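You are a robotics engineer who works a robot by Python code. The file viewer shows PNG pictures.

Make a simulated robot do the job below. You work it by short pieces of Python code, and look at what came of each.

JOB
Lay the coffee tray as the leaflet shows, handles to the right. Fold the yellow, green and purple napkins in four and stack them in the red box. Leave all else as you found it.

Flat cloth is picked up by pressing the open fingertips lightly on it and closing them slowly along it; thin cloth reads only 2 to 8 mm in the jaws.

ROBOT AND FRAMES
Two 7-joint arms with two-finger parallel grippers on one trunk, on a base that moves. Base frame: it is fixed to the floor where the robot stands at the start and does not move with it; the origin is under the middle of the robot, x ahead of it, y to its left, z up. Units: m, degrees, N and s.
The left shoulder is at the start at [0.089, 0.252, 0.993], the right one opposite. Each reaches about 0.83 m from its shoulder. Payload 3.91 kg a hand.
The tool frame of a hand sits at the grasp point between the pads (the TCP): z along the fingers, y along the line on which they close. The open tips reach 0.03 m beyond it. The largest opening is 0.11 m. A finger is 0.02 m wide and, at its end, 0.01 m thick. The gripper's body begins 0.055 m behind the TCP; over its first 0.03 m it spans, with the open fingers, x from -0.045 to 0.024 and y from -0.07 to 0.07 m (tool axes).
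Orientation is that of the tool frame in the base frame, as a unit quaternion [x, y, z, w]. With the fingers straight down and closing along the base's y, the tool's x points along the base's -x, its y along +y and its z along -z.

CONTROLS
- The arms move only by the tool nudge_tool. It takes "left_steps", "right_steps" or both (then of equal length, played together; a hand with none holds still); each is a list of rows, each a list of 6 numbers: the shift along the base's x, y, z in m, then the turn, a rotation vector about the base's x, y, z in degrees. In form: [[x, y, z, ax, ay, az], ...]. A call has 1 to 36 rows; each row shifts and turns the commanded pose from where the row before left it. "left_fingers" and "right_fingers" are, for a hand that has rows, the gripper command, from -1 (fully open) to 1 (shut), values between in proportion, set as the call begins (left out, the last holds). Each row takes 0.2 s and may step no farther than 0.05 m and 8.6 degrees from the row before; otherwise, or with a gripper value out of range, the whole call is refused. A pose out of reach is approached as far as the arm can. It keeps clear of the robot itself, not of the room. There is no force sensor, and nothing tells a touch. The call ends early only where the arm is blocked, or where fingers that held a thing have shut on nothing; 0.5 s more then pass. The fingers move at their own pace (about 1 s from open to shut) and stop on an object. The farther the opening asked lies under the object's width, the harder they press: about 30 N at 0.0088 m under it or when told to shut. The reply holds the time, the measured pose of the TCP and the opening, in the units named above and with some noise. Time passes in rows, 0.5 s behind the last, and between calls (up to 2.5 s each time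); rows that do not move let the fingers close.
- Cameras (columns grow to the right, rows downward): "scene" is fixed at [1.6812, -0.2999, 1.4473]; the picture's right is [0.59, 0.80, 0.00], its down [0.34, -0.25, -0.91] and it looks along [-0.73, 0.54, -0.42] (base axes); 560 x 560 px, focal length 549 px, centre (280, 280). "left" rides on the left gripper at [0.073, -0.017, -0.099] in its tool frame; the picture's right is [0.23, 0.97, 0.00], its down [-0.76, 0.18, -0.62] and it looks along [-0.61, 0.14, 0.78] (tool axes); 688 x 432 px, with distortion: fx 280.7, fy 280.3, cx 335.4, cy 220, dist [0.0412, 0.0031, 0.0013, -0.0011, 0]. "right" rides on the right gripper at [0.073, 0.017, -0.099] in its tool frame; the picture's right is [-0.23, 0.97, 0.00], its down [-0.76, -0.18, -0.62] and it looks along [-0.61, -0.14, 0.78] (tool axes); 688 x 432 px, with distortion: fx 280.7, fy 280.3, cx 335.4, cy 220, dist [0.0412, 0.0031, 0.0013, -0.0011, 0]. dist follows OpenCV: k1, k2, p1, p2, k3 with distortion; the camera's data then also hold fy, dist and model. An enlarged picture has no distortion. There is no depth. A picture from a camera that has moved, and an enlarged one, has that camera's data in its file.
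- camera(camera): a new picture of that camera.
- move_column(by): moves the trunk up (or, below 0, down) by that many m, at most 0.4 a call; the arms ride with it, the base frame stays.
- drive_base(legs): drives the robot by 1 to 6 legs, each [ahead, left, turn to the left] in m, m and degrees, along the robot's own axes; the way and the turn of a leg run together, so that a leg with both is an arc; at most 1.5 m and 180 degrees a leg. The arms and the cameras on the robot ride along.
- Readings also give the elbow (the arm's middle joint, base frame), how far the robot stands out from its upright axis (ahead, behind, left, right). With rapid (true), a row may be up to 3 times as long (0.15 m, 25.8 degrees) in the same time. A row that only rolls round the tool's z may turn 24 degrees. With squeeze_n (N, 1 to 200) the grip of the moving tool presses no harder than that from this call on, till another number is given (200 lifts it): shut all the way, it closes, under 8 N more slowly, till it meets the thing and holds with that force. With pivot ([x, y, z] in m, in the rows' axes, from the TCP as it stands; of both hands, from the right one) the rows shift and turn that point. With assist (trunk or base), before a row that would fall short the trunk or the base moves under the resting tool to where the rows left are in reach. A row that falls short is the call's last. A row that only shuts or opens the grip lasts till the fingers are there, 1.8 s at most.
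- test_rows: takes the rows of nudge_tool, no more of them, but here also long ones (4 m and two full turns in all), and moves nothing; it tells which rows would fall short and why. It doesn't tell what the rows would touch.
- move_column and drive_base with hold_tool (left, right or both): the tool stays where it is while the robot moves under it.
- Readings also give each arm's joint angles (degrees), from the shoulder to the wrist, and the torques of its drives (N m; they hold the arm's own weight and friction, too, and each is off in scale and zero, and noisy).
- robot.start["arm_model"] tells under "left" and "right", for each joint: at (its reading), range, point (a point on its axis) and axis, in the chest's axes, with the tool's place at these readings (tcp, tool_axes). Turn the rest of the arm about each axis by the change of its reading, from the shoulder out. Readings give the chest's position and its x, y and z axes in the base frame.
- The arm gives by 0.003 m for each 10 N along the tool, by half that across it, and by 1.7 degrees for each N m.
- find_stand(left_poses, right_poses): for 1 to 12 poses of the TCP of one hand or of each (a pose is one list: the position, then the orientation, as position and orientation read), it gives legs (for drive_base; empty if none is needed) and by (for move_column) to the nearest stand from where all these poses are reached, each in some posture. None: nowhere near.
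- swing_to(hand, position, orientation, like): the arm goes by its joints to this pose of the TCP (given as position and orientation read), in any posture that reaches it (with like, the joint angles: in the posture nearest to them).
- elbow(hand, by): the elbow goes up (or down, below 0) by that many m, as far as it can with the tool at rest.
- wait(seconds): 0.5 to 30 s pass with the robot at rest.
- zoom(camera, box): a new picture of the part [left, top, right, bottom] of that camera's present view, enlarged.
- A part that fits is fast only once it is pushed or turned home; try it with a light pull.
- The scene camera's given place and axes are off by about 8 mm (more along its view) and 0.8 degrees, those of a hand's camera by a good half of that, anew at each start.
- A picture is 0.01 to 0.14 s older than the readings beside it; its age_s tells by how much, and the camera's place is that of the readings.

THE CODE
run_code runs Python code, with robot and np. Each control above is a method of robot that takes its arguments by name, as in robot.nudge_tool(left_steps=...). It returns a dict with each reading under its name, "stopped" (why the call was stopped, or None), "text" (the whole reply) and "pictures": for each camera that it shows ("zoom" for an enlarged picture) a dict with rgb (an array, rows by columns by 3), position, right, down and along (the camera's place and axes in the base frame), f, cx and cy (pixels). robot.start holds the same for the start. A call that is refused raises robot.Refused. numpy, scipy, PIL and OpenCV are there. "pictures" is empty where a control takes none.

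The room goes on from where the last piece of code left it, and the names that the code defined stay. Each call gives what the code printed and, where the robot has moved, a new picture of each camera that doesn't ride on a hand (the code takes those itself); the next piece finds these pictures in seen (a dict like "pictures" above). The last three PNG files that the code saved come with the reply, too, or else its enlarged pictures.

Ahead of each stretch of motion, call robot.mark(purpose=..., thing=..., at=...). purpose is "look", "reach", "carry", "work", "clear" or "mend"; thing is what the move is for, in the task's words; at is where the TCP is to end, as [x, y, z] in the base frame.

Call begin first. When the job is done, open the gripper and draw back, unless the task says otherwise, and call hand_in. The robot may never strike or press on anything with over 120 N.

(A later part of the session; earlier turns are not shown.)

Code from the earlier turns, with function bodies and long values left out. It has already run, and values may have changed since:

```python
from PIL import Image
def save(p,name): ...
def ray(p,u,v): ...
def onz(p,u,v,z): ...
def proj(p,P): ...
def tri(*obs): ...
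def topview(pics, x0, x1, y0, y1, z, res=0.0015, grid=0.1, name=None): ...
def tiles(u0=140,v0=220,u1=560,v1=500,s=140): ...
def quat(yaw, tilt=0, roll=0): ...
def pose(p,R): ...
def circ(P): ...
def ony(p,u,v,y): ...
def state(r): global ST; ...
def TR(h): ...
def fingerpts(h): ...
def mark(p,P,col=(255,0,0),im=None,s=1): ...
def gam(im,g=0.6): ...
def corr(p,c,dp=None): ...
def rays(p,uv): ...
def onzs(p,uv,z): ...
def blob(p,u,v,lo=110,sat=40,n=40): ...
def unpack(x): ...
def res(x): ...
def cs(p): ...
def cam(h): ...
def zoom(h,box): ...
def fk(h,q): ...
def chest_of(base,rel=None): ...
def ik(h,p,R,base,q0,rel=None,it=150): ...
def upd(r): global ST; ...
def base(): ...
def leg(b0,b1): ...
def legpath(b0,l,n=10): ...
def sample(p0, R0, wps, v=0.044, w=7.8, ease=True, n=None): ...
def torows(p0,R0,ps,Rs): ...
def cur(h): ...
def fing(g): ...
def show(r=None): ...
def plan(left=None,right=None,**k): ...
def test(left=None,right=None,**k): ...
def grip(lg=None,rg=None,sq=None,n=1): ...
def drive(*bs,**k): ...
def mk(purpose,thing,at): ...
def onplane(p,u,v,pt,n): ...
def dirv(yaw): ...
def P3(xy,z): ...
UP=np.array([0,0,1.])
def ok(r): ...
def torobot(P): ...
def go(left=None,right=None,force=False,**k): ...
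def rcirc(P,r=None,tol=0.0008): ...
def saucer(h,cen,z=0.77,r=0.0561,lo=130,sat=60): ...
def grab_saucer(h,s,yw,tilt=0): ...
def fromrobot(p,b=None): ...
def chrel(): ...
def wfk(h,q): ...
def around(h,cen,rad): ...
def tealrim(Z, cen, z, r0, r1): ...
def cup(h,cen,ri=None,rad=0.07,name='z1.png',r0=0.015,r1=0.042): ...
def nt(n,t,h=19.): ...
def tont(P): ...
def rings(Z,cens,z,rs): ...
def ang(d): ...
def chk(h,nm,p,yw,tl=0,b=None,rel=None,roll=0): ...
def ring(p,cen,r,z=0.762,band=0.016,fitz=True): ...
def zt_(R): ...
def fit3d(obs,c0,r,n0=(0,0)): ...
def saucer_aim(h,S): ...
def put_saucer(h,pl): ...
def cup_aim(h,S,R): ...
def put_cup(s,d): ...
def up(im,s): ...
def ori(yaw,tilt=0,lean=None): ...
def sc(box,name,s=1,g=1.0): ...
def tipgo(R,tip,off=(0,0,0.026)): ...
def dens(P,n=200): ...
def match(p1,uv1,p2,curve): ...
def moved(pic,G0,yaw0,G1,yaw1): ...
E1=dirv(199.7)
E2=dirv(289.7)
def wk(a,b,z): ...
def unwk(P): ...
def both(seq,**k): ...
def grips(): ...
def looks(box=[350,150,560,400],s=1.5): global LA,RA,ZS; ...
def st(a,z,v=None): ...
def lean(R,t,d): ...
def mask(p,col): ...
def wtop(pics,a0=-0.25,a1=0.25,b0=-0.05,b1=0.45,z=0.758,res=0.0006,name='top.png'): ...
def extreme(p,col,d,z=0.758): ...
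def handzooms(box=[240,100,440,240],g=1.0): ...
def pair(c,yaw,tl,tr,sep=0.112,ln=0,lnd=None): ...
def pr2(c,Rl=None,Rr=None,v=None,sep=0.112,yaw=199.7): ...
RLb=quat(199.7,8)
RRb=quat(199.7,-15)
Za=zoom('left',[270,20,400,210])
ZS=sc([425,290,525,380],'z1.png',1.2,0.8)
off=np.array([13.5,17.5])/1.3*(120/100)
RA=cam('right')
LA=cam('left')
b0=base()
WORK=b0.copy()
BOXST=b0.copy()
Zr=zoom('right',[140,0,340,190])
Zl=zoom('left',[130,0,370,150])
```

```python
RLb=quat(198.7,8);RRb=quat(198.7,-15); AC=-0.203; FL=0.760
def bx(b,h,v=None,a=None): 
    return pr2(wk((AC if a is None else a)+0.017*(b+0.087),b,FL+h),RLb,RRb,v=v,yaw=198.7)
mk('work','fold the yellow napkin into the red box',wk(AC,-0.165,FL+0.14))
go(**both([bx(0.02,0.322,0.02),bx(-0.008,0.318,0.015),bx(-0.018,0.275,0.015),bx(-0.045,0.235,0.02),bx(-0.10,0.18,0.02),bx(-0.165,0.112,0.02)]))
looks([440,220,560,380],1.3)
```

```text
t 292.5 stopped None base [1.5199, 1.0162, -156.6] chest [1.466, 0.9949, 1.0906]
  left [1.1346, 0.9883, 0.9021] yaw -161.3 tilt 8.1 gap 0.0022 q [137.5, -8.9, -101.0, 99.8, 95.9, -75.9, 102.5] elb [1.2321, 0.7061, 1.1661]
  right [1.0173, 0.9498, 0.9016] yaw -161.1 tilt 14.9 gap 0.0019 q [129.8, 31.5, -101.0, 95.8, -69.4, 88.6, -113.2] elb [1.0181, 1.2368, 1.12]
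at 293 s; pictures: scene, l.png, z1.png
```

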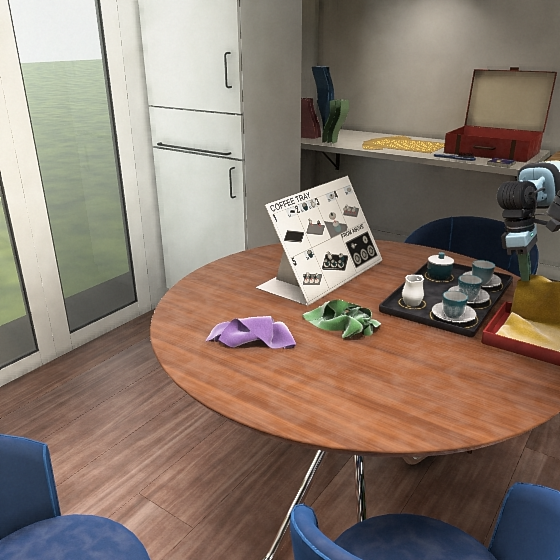

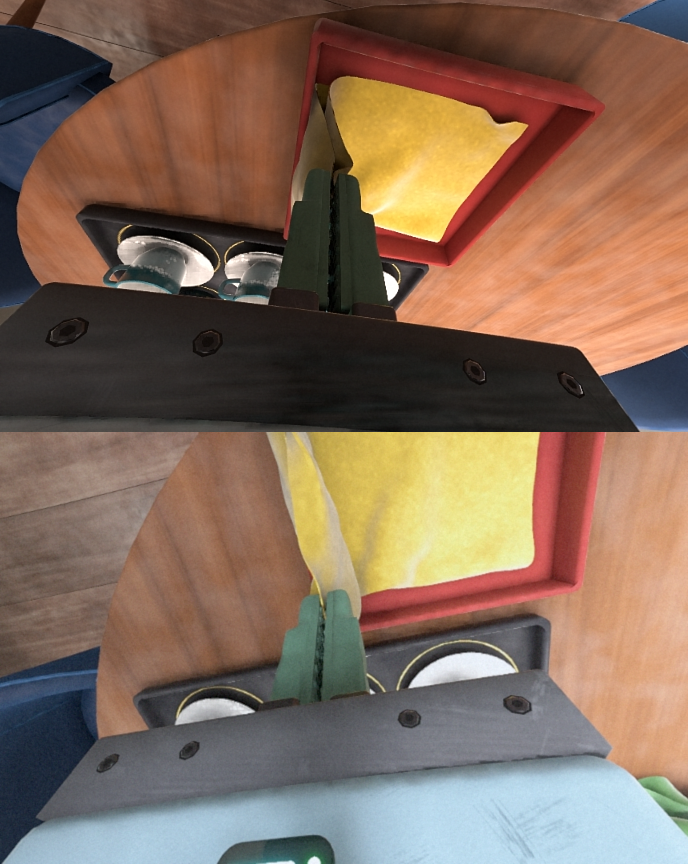

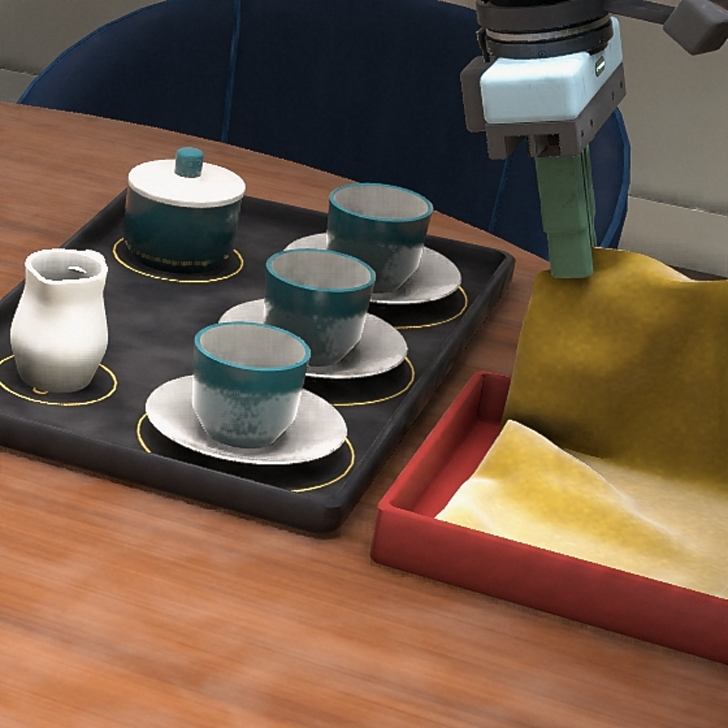

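```python
Zl=zoom('left',[280,10,610,280]); Image.fromarray(Zl['rgb']).save('c.png')
Zr=zoom('right',[260,0,620,210])
wtop([Zr],a0=-0.33,a1=-0.07,b0=-0.22,b1=0.05,z=0.765,res=0.0004,name='a.png')
wtop([Zl],a0=-0.33,a1=-0.07,b0=-0.22,b1=0.05,z=0.761,res=0.0004,name='b.png')
```

```text
at 296 s; pictures: c.png, a.png, b.png
```

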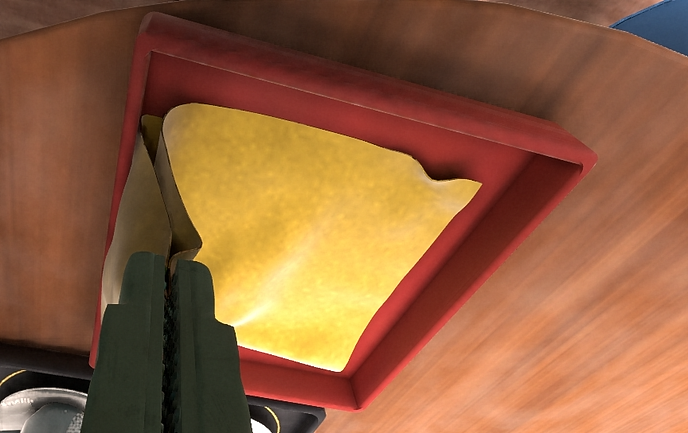

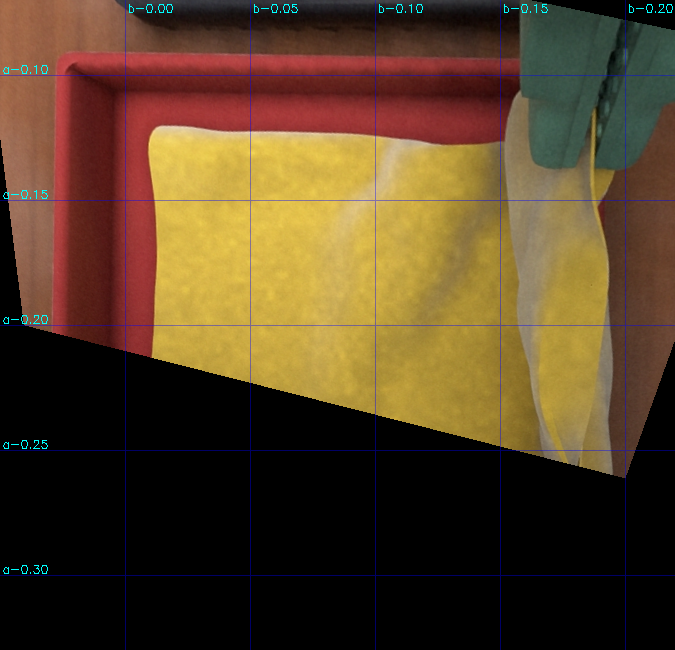

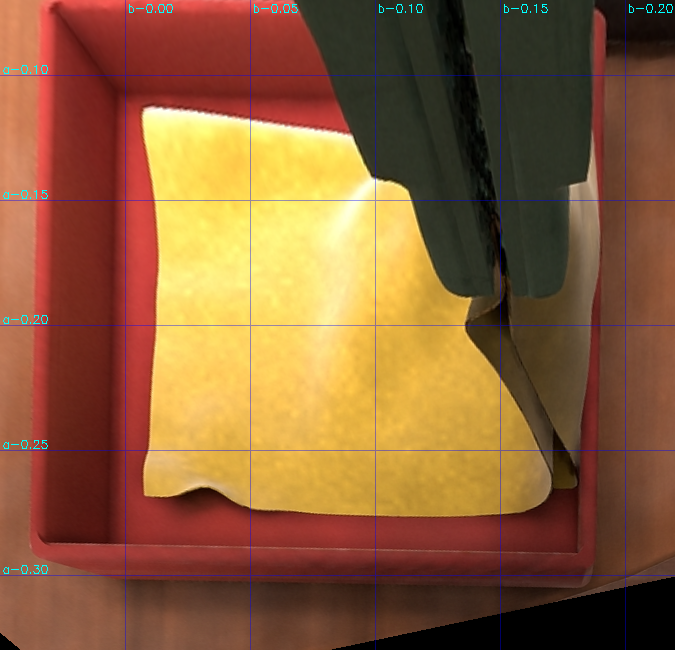

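```python
def bx2(b,h,db=0,dh=0,v=None,a=None):
    s=list(bx(b,h,v,a)); s[2]=s[2]+db*E2+dh*UP; return tuple(s)
mk('work','fold the yellow napkin into the red box',wk(AC,-0.05,FL+0.06))
go(**both([bx2(-0.135,0.104,0.002,0.010,0.015),bx2(-0.10,0.088,0.006,0.009,0.015),bx2(-0.07,0.062,0.009,0.006,0.015),bx2(-0.052,0.032,0.010,0.004,0.012)]))
looks([440,260,560,380],1.3)
Zl=zoom('left',[130,20,520,280]); Image.fromarray(Zl['rgb']).save('c.png')
```

```text
t 299.0 stopped None base [1.5199, 1.0162, -156.6] chest [1.4656, 0.9949, 1.0886]
  left [1.1702, 0.8809, 0.8216] yaw -161.3 tilt 8.1 gap 0.0022 q [133.3, 7.0, -113.0, 117.3, 82.7, -67.4, 106.3] elb [1.2539, 0.6141, 1.137]
  right [1.0564, 0.8325, 0.8256] yaw -161.1 tilt 14.9 gap 0.0019 q [121.7, 11.0, -102.8, 79.6, -72.8, 82.1, -109.7] elb [1.0309, 1.118, 1.0738]
at 299 s; pictures: scene, l.png, z1.png, c.png
```

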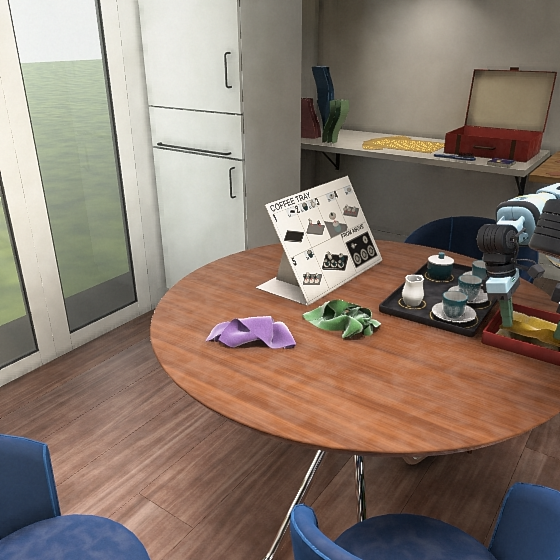

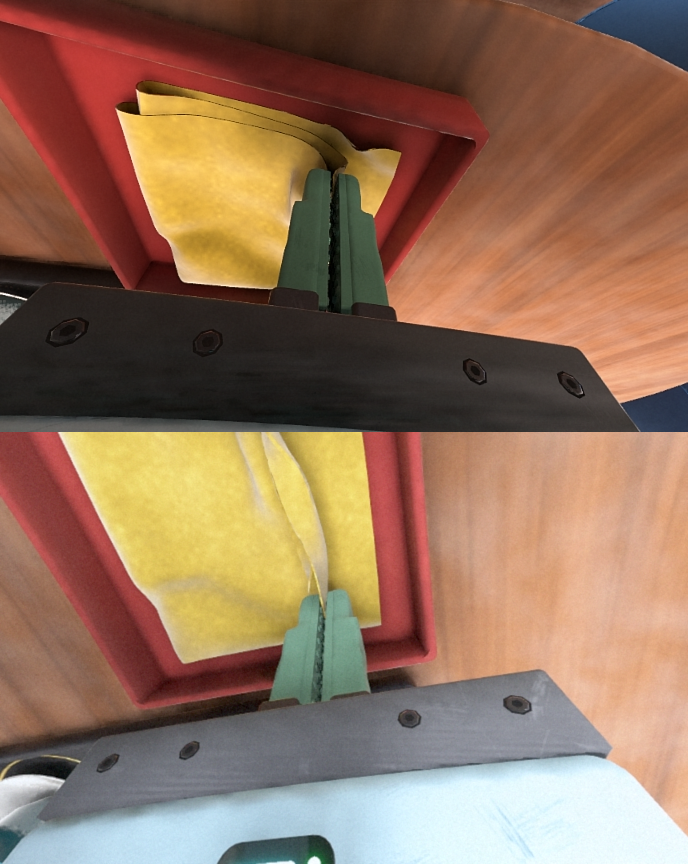

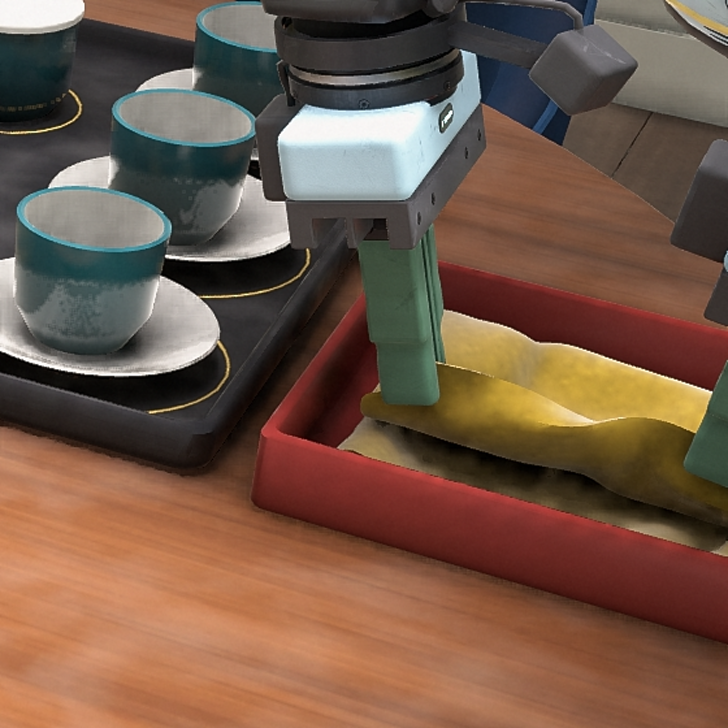

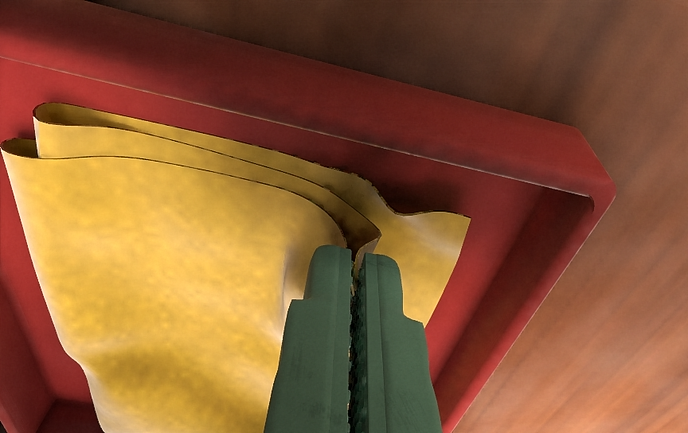

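```python
Zl=zoom('left',[100,40,440,300]); Zr=zoom('right',[50,0,440,250])
wtop([Zr],a0=-0.31,a1=-0.09,b0=-0.20,b1=0.03,z=0.768,res=0.00033,name='a.png')
wtop([Zl],a0=-0.31,a1=-0.09,b0=-0.20,b1=0.03,z=0.764,res=0.00033,name='b.png')
print([unwk(g) for g in grips()])
```

```text
[array([-0.2583, -0.0505,  0.7919]), array([-0.1468, -0.0429,  0.7966])]
at 299 s; pictures: a.png, b.png
```

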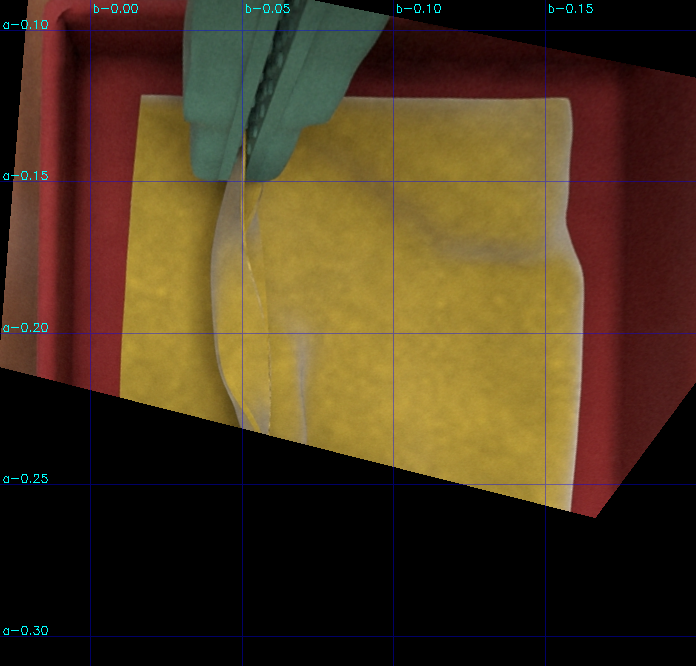

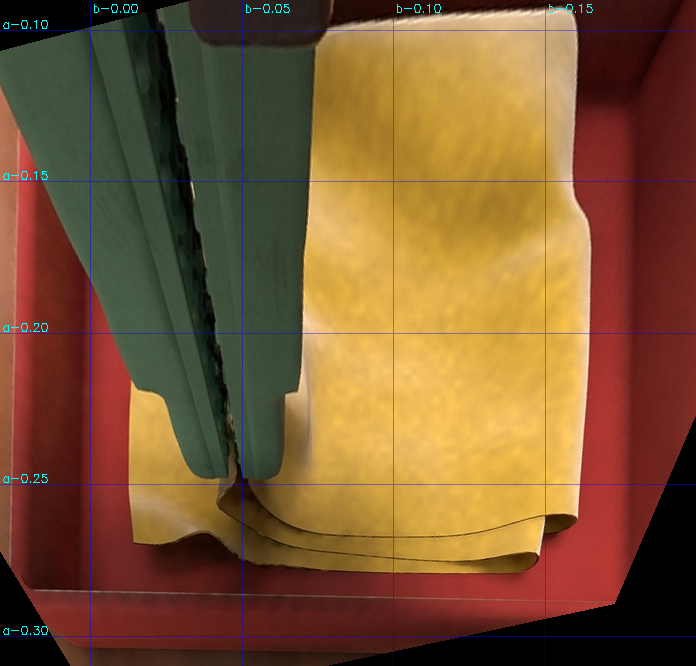

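```python
def bx3(bl,zl,br,zr,ln,v=None,al=None,ar=None,lnr=None):
    lnr=ln if lnr is None else lnr
    s=(wk(-0.258 if al is None else al,bl,zl),lean(RLb,ln,108.7),wk(-0.146 if ar is None else ar,br,zr),lean(RRb,lnr,108.7))
    return s+((v,) if v else ())
for ln in (20,28,35):
    print(ln); test(**both([bx3(-0.040,0.780,-0.035,0.786,ln*0.7),bx3(-0.035,0.770,-0.031,0.776,ln),bx3(-0.035+0.1*np.tan(np.radians(ln)),0.87,-0.031+0.1*np.tan(np.radians(ln)),0.876,ln)]))
```

```text
20
7 rows: every row is in reach
28
8 rows: right hand would fall short: row 7, 8 (row 7: the arm would meet the robot's body; short by 0.044 m and 0.0 degrees; no clear posture reaches the last pose from here; it does with the base 0.0 m ahead and 0.1 to the left; it does with the tool turned by [-14.0, -3.0, -3.0] degrees about the base axes; with assist the robot looks for a place from which the rows are in reach)
35
9 rows: right hand would fall short: row 5, 6, 7, 8, 9 (row 5: the arm would meet the robot's body; short by 0.003 m and 2.0 degrees; no clear posture reaches the last pose from here; it does with the base 0.0 m ahead and 0.1 to the left; it does with the tool turned by [-29.0, -5.0, -6.0] degrees about the base axes; with assist the robot looks for a place from which the rows are in reach)
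at 299 s; pictures: scene
```

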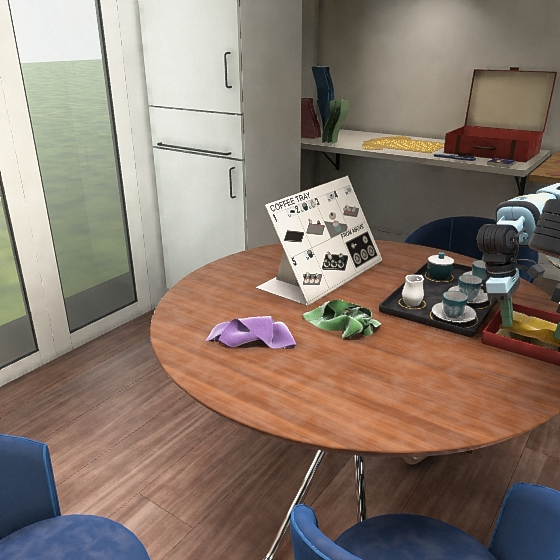

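```python
mk('work','fold the yellow napkin into the red box',wk(AC,-0.025,0.805))
go(**both([bx3(-0.042,0.783,-0.036,0.788,22,0.01,lnr=13),bx3(-0.034,0.776,-0.030,0.780,35,0.008,lnr=20)]))
Zl=zoom('left',[100,40,480,300]); Zr=zoom('right',[50,0,480,270])
Image.fromarray(np.vstack([Zl['rgb'],gam(Zr['rgb'],.8)])).save('l.png')
wtop([Zr],a0=-0.31,a1=-0.09,b0=-0.20,b1=0.03,z=0.768,res=0.00033,name='a.png')
wtop([Zl],a0=-0.31,a1=-0.09,b0=-0.20,b1=0.03,z=0.764,res=0.00033,name='b.png')
print([unwk(g) for g in grips()])
```

```text
t 300.7 stopped None base [1.5199, 1.0162, -156.6] chest [1.4656, 0.9949, 1.0885]
  left [1.1813, 0.8498, 0.8009] yaw -161.2 tilt 35.6 gap 0.0022 q [120.4, 34.7, -114.2, 128.5, 58.6, -37.8, 103.6] elb [1.352, 0.489, 1.0621]
  right [1.0639, 0.8107, 0.8074] yaw -161.4 tilt 25.0 gap 0.0019 q [121.4, -6.5, -110.7, 60.1, -71.9, 96.1, -108.3] elb [1.0749, 1.0279, 1.0679]
[array([-0.2586, -0.0344,  0.7765]), array([-0.1468, -0.0299,  0.7802])]
at 301 s; pictures: scene, l.png, a.png, b.png
```

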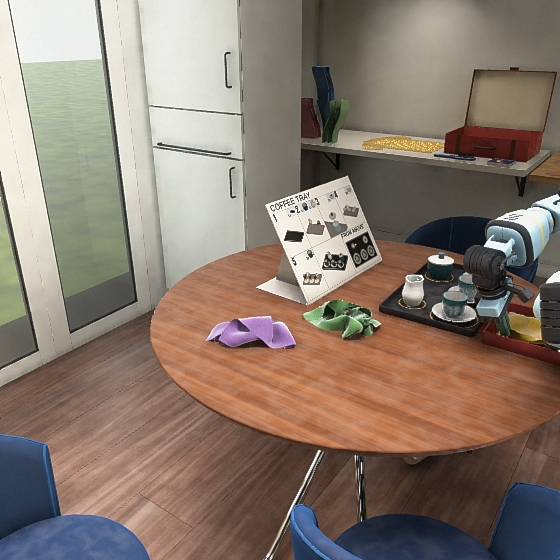

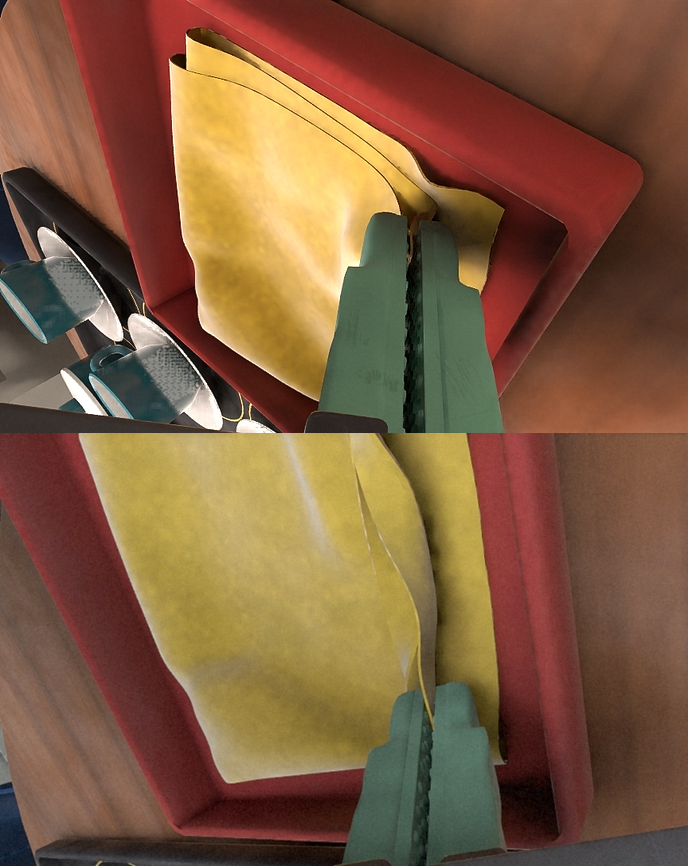

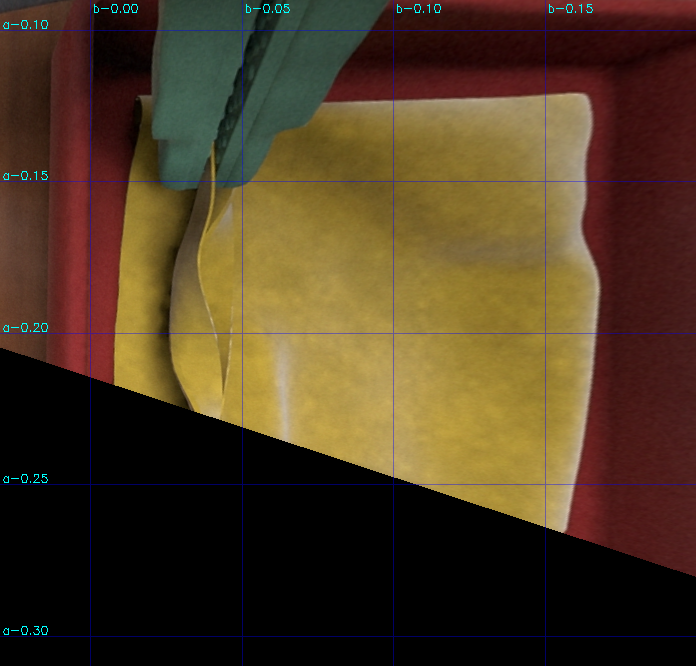

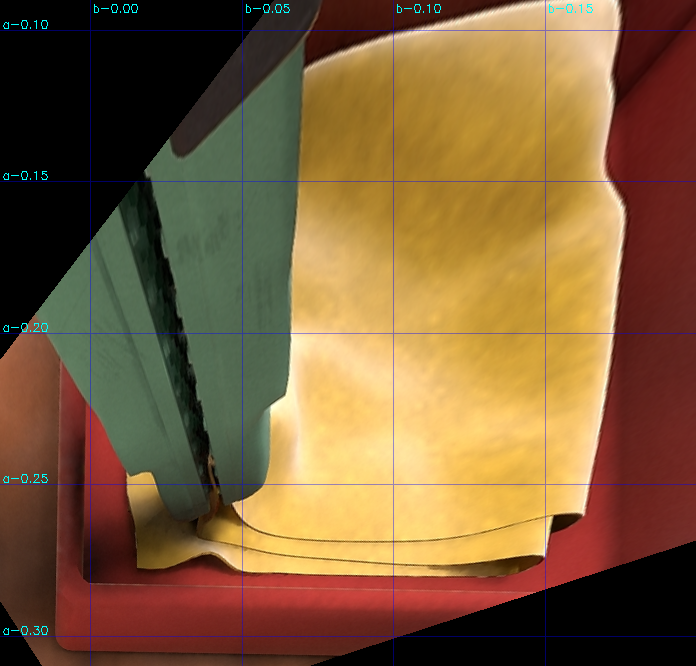

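```python
mk('work','fold the yellow napkin into the red box',wk(AC,-0.02,0.805))
go(**both([bx3(-0.028,0.777,-0.024,0.780,35,0.006,lnr=20)]),quiet=True)
mk('clear','yellow napkin',wk(AC,0.02,0.90))
grip(lg=0.013,rg=0.013)
go(**both([bx3(-0.020,0.790,-0.017,0.795,35,0.008,lnr=20),bx3(-0.005,0.812,-0.005,0.818,30,0.015,lnr=17),bx3(0.005,0.87,0.005,0.87,12,0.03,lnr=8)]))
Zl=zoom('left',[100,0,480,280]); Zr=zoom('right',[80,0,420,240])
Image.fromarray(np.vstack([Zl['rgb'],gam(Zr['rgb'],.8)])).save('l.png')
ZS=sc([470,280,560,370],'z1.png',1.2)
```

```text
gaps 0.0133 0.013 None
t 308.6 stopped None base [1.5199, 1.0162, -156.6] chest [1.4655, 0.9947, 1.0884]
  left [1.1911, 0.823, 0.8995] yaw -161.1 tilt 14.6 gap 0.0133 q [143.4, 27.6, -110.8, 130.5, 88.9, -58.6, 98.4] elb [1.337, 0.5231, 1.1842]
  right [1.0734, 0.7841, 0.8995] yaw -161.4 tilt 17.0 gap 0.013 q [128.3, -2.0, -100.7, 66.0, -67.4, 95.3, -107.5] elb [1.063, 1.0499, 1.1132]
at 309 s; pictures: scene, l.png, z1.png
```

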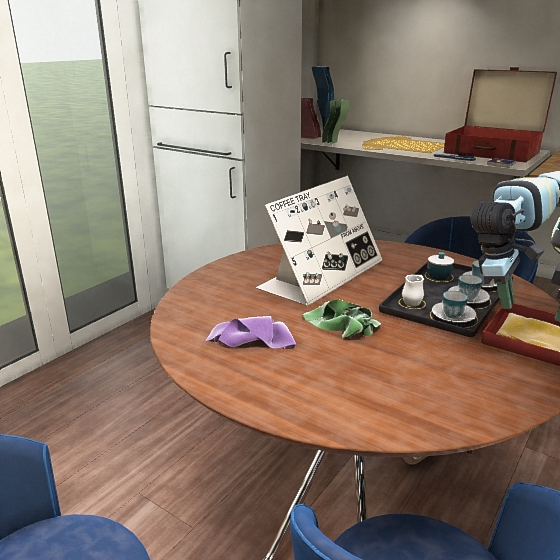

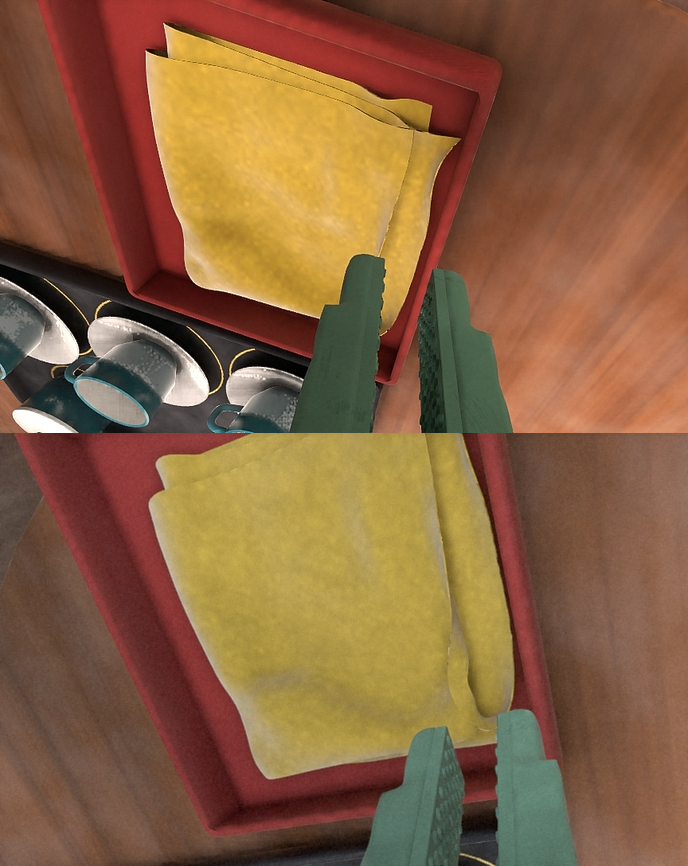

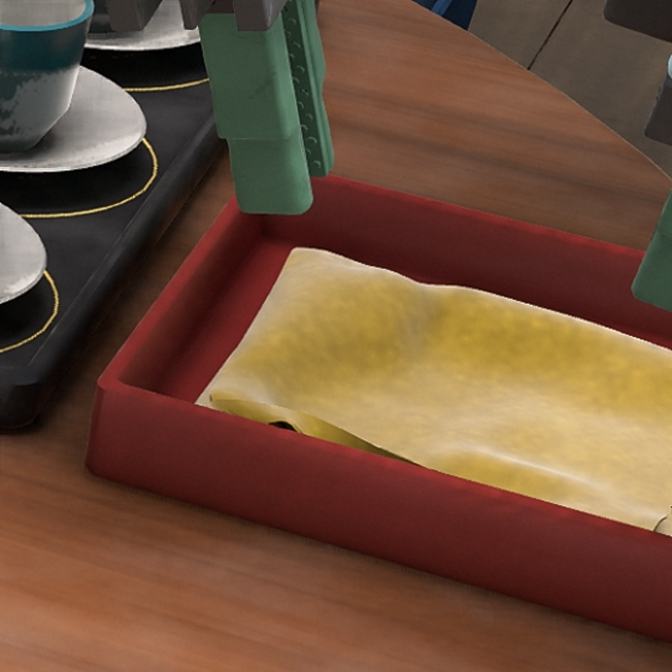

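```python
ZG=sc([295,272,390,367],'z1.png',1.6,0.85)
ZP=sc([200,283,302,385],'z2.png',1.6,0.85)
LA=cam('left');RA=cam('right'); Image.fromarray(np.vstack([LA['rgb'],gam(RA['rgb'],.8)])).save('l.png')
```

```text
at 309 s; pictures: z1.png, z2.png, l.png
```

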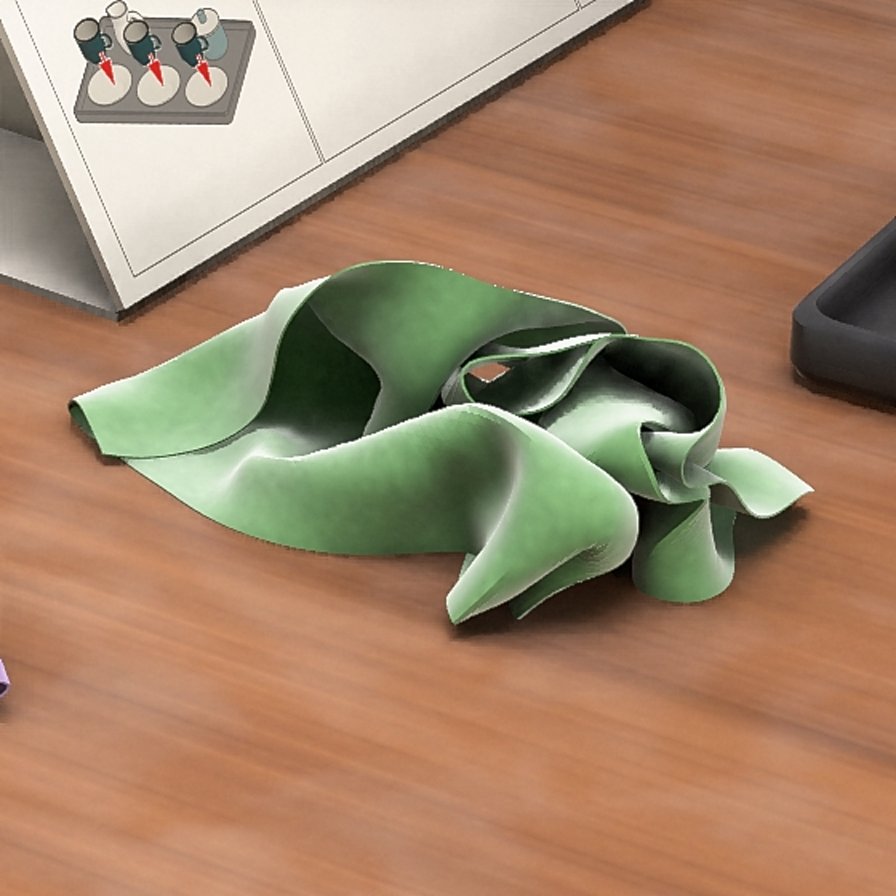

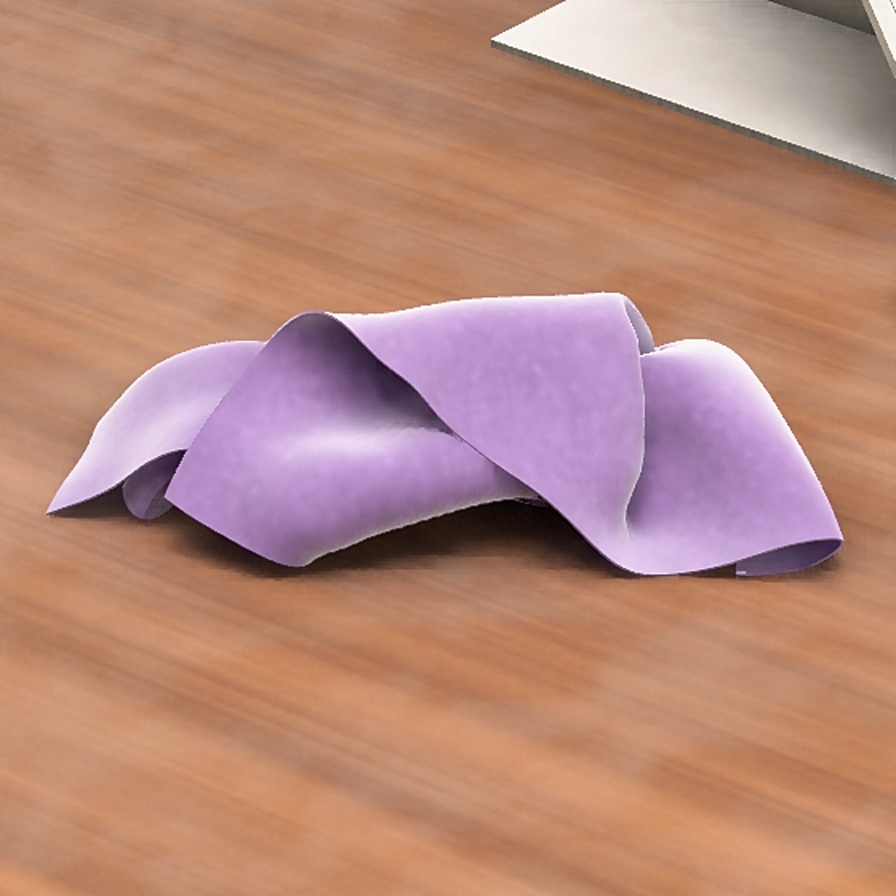

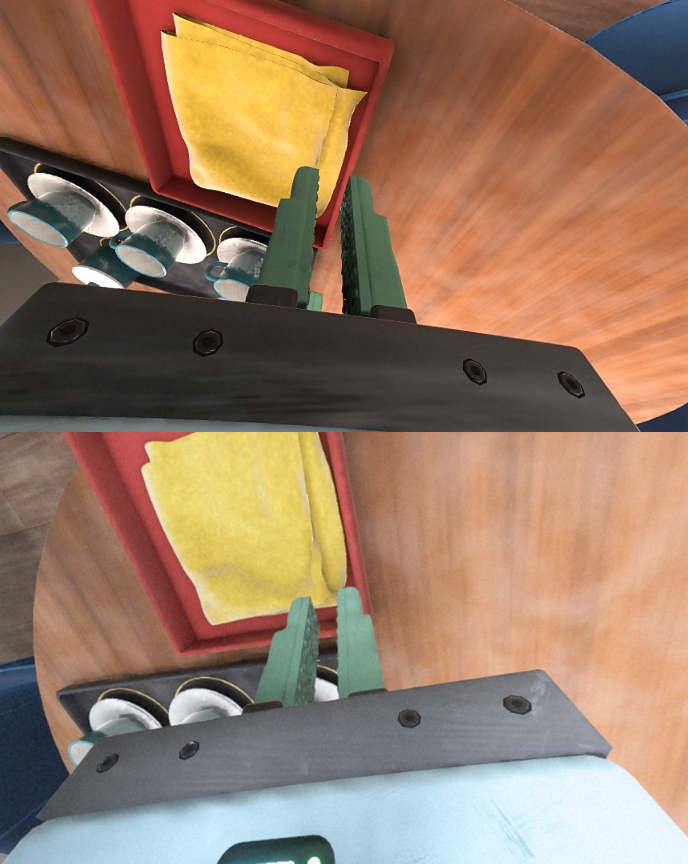

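```python
for nm,(u,v) in dict(C1=(813,491),C2=(519,618),t=(456,624),C3=(103,455),c=(708,500)).items():
    print(nm,[unwk(onz(ZG,u/1.6,v/1.6,z)) for z in (0.755,0.77)])
for nm,(u,v) in dict(P1=(48,514),P2=(167,495),P3=(740,570),f=(842,541),g=(300,566)).items():
    print(nm,[unwk(onz(ZP,u/1.6,v/1.6,z)) for z in (0.755,0.77)])
mk('reach','green napkin',wk(-0.085,0.075,0.90))
drive(WORK)
print([unwk(g) for g in grips()])
```

```text
C1 [array([0.1471, 0.0498, 0.755 ]), array([0.1366, 0.0753, 0.77  ])]
C2 [array([0.1826, 0.1559, 0.755 ]), array([0.1714, 0.1792, 0.77  ])]
t [array([0.195 , 0.1679, 0.755 ]), array([0.1835, 0.1908, 0.77  ])]
C3 [array([0.3207, 0.1404, 0.755 ]), array([0.3065, 0.1639, 0.77  ])]
c [array([0.1689, 0.0704, 0.755 ]), array([0.158 , 0.0954, 0.77  ])]
P1 [array([0.4693, 0.3699, 0.755 ]), array([0.4518, 0.3885, 0.77  ])]
P2 [array([0.4482, 0.3434, 0.755 ]), array([0.4312, 0.3625, 0.77  ])]
P3 [array([0.2916, 0.2873, 0.755 ]), array([0.278 , 0.3077, 0.77  ])]
f [array([0.2765, 0.259 , 0.755 ]), array([0.2633, 0.28  , 0.77  ])]
g [array([0.3933, 0.3525, 0.755 ]), array([0.3775, 0.3715, 0.77  ])]
t 310.2 stopped None base [1.4274, 0.9103, -156.9] chest [1.3745, 0.8868, 1.0885]
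  left [1.1, 0.7154, 0.8988] yaw -161.1 tilt 14.1 gap 0.0133 q [143.4, 27.4, -110.8, 130.2, 89.2, -58.8, 98.1] elb [1.2451, 0.4161, 1.1839]
  right [0.9823, 0.6769, 0.8988] yaw -161.5 tilt 17.0 gap 0.013 q [128.2, -2.1, -100.7, 66.0, -67.4, 95.3, -107.5] elb [0.9731, 0.943, 1.113]
stands out [0.61, 0.31, 0.45, 0.31]
[array([-0.1367,  0.0756,  0.8697]), array([-0.0247,  0.0745,  0.8701])]
at 310 s; pictures: scene
```

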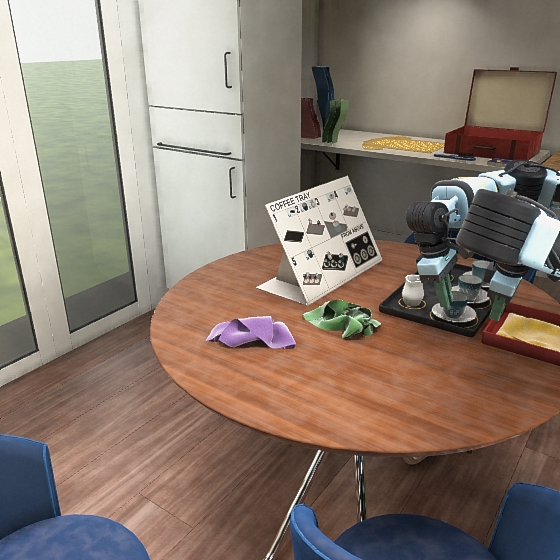

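```python
RLg=quat(192,20);RRg=quat(208,20)
mk('reach','green napkin',wk(0.11,0.12,0.90))
go(**both([(wk(0.115,0.215,0.87),RLg,wk(0.095,0.045,0.88),RRg)]),lg=0.034,rg=0.034)
looks([280,230,460,380],1.3)
```

```text
t 312.4 stopped None base [1.4272, 0.91, -156.9] chest [1.3748, 0.887, 1.0882]
  left [0.9145, 0.506, 0.8984] yaw -168.0 tilt 20.0 gap 0.0342 q [137.9, 31.1, -114.9, 89.1, 90.0, -60.1, 47.4] elb [1.2522, 0.3971, 1.1509]
  right [0.8744, 0.6756, 0.909] yaw -151.9 tilt 20.0 gap 0.0339 q [133.3, 10.3, -105.2, 82.5, -95.4, 71.2, -110.4] elb [0.9469, 1.0099, 1.1389]
at 312 s; pictures: scene, l.png, z1.png
```

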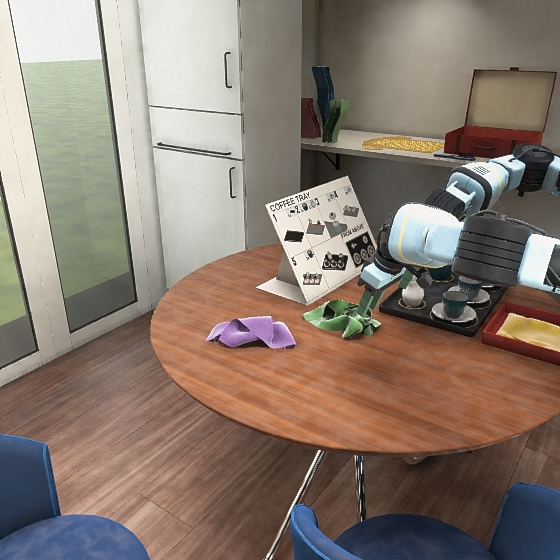

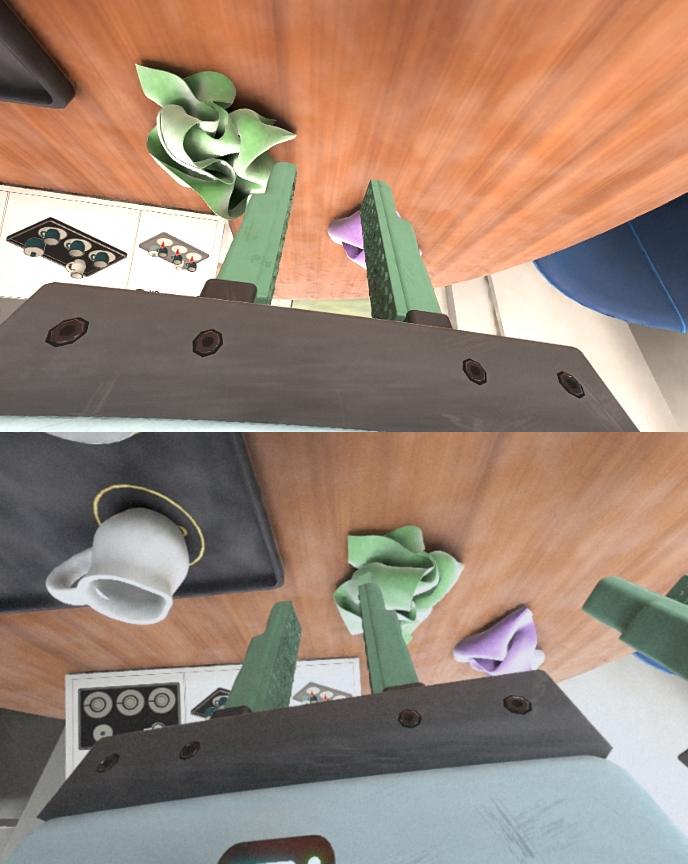

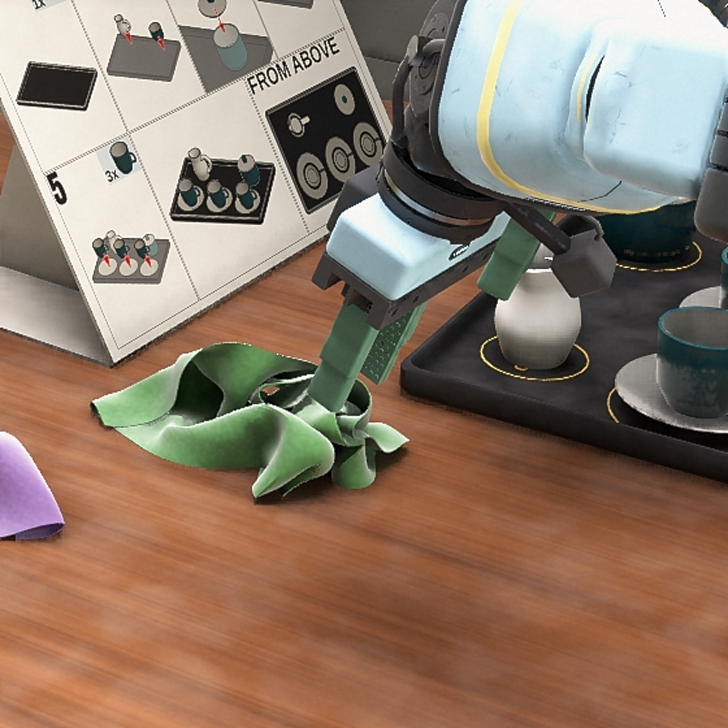

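```python
GL=zoom('left',[120,50,310,230]); GR=zoom('right',[320,80,480,215])
GL1=zoom('left',[125,55,255,140]); GL2=zoom('left',[185,90,305,175]); GL3=zoom('left',[140,120,280,225])
Image.fromarray(up(gam(GL['rgb'],1.1),1.8)).save('a.png');Image.fromarray(up(gam(GR['rgb'],0.9),1.8)).save('b.png')
Image.fromarray(np.vstack([GL1['rgb'],GL2['rgb'],GL3['rgb']])).save('c.png')
```

```text
at 312 s; pictures: a.png, b.png, c.png
```

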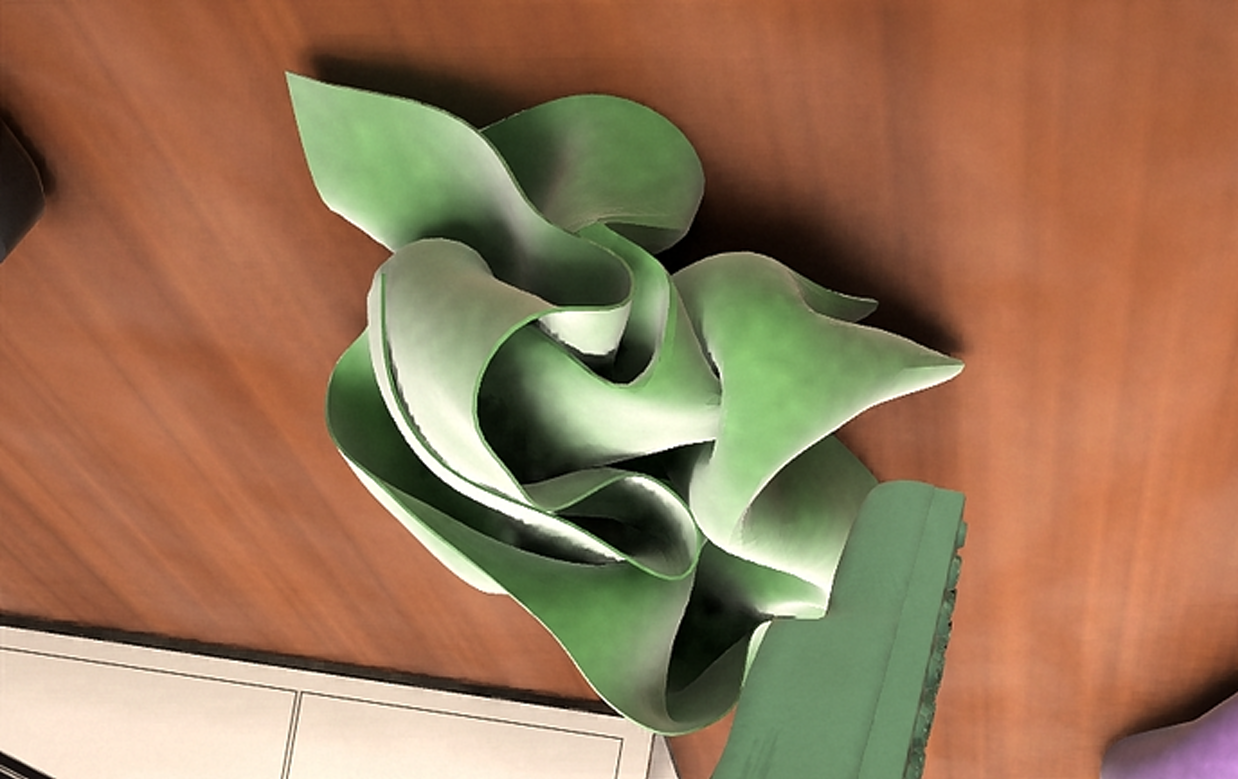

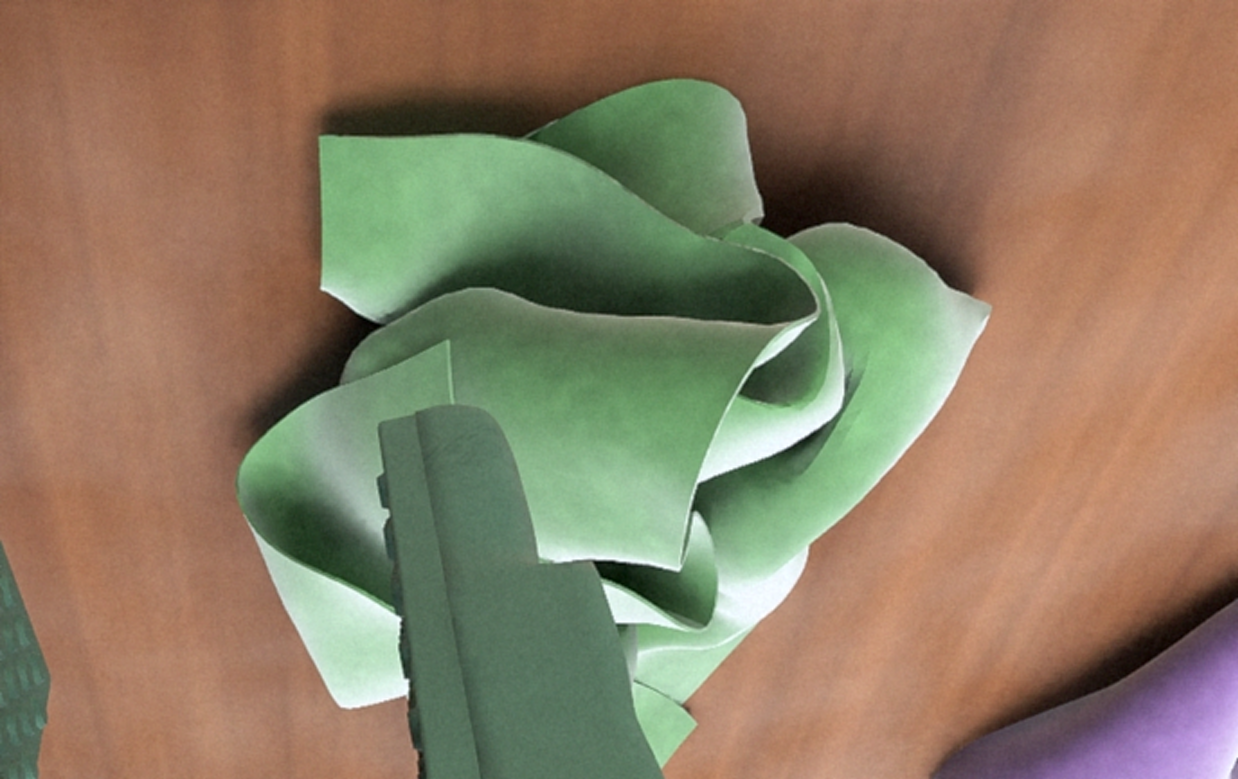

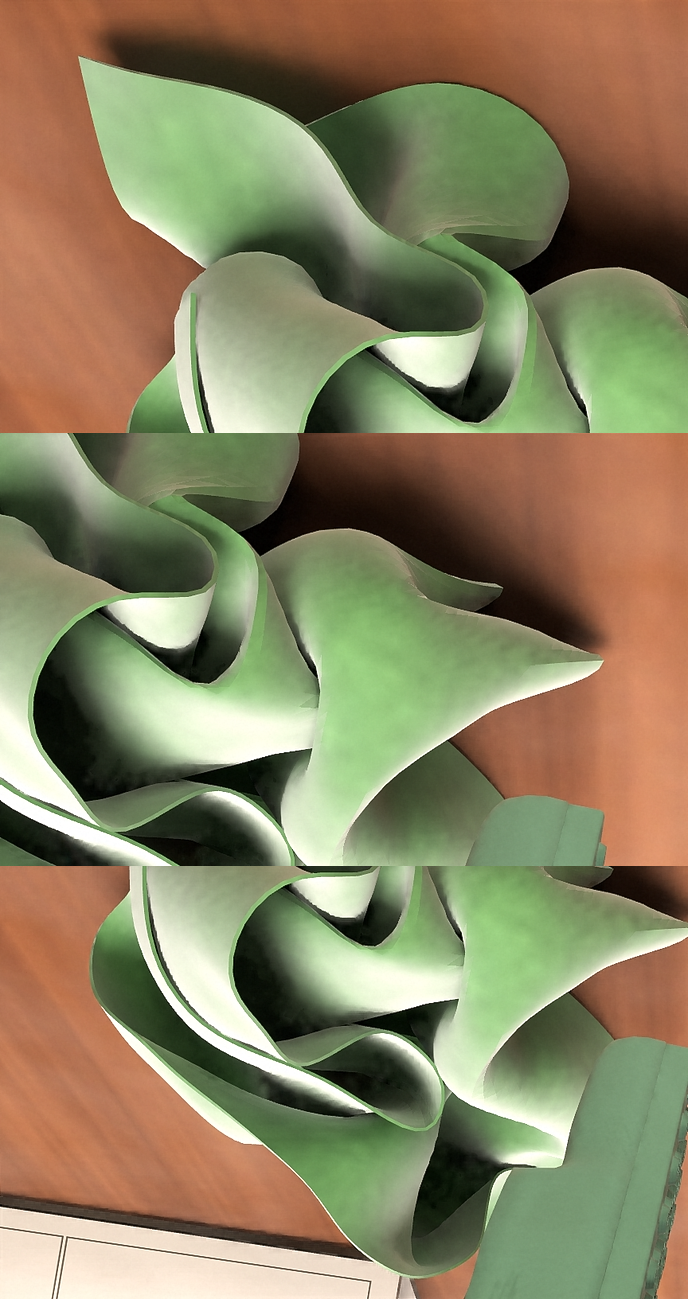

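```python
s=1.8
for nm,(l,r) in dict(C1=((288,72),(320,136)),k=((326,205),(322,289)),C4=((383,275),(450,340)),t=((965,366),(991,308))).items():
    X,e=tri((GL,l[0]/s,l[1]/s),(GR,r[0]/s,r[1]/s)); print(nm,unwk(X),np.round(e,4))
def curve(pA,ptsA,pB,ptsB,sA=1,sB=1):
    # for points on a curve in A, find nearest ray of densified polyline in B
    ptsB=np.array(ptsB,float); tt=np.linspace(0,len(ptsB)-1,300)
    D=np.c_[np.interp(tt,np.arange(len(ptsB)),ptsB[:,0]),np.interp(tt,np.arange(len(ptsB)),ptsB[:,1])]
    for u,v in ptsA:
        best=min((tri((pA,u/sA,v/sA),(pB,d[0]/sB,d[1]/sB)) for d in D),key=lambda z:z[1][0])
        print((u,v),unwk(best[0]),round(best[1][0],4))
curve(GL,[(380,92),(440,108),(485,135),(520,185),(560,230)],GR,[(320,136),(400,135),(480,135),(540,143),(600,172),(660,210),(720,240),(790,265)],s,s)
X,e=tri((GL,288/s,72/s),(ZG,813/1.6,491/1.6)); print(unwk(X),e)
print(unwk(onz(GL,310/s,60/s,0.754)), unwk(onz(GR,330/s,110/s,0.758)))
```

```text
C1 [0.137  0.0649 0.7624] [0.0024 0.0024]
k [0.1588 0.0638 0.7696] [0.0032 0.0032]
C4 [0.1569 0.0819 0.7873] [0.0024 0.0024]
t [0.183  0.1795 0.7651] [0.0024 0.0024]
(380, 92) [0.1517 0.0663 0.7428] 0.002
(440, 108) [0.1634 0.0674 0.7277] 0.0015
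(485, 135) [0.1616 0.0795 0.7346] 0.0
(520, 185) [0.1432 0.1056 0.773 ] 0.0
(560, 230) [0.1457 0.1139 0.7802] 0.0
[0.1383 0.0645 0.762 ] [0.003206870473700374, 0.0032068704737006465]
[0.137  0.0649 0.754 ] [0.1388 0.0669 0.758 ]
at 312 s; pictures: none, as the robot has not moved
```

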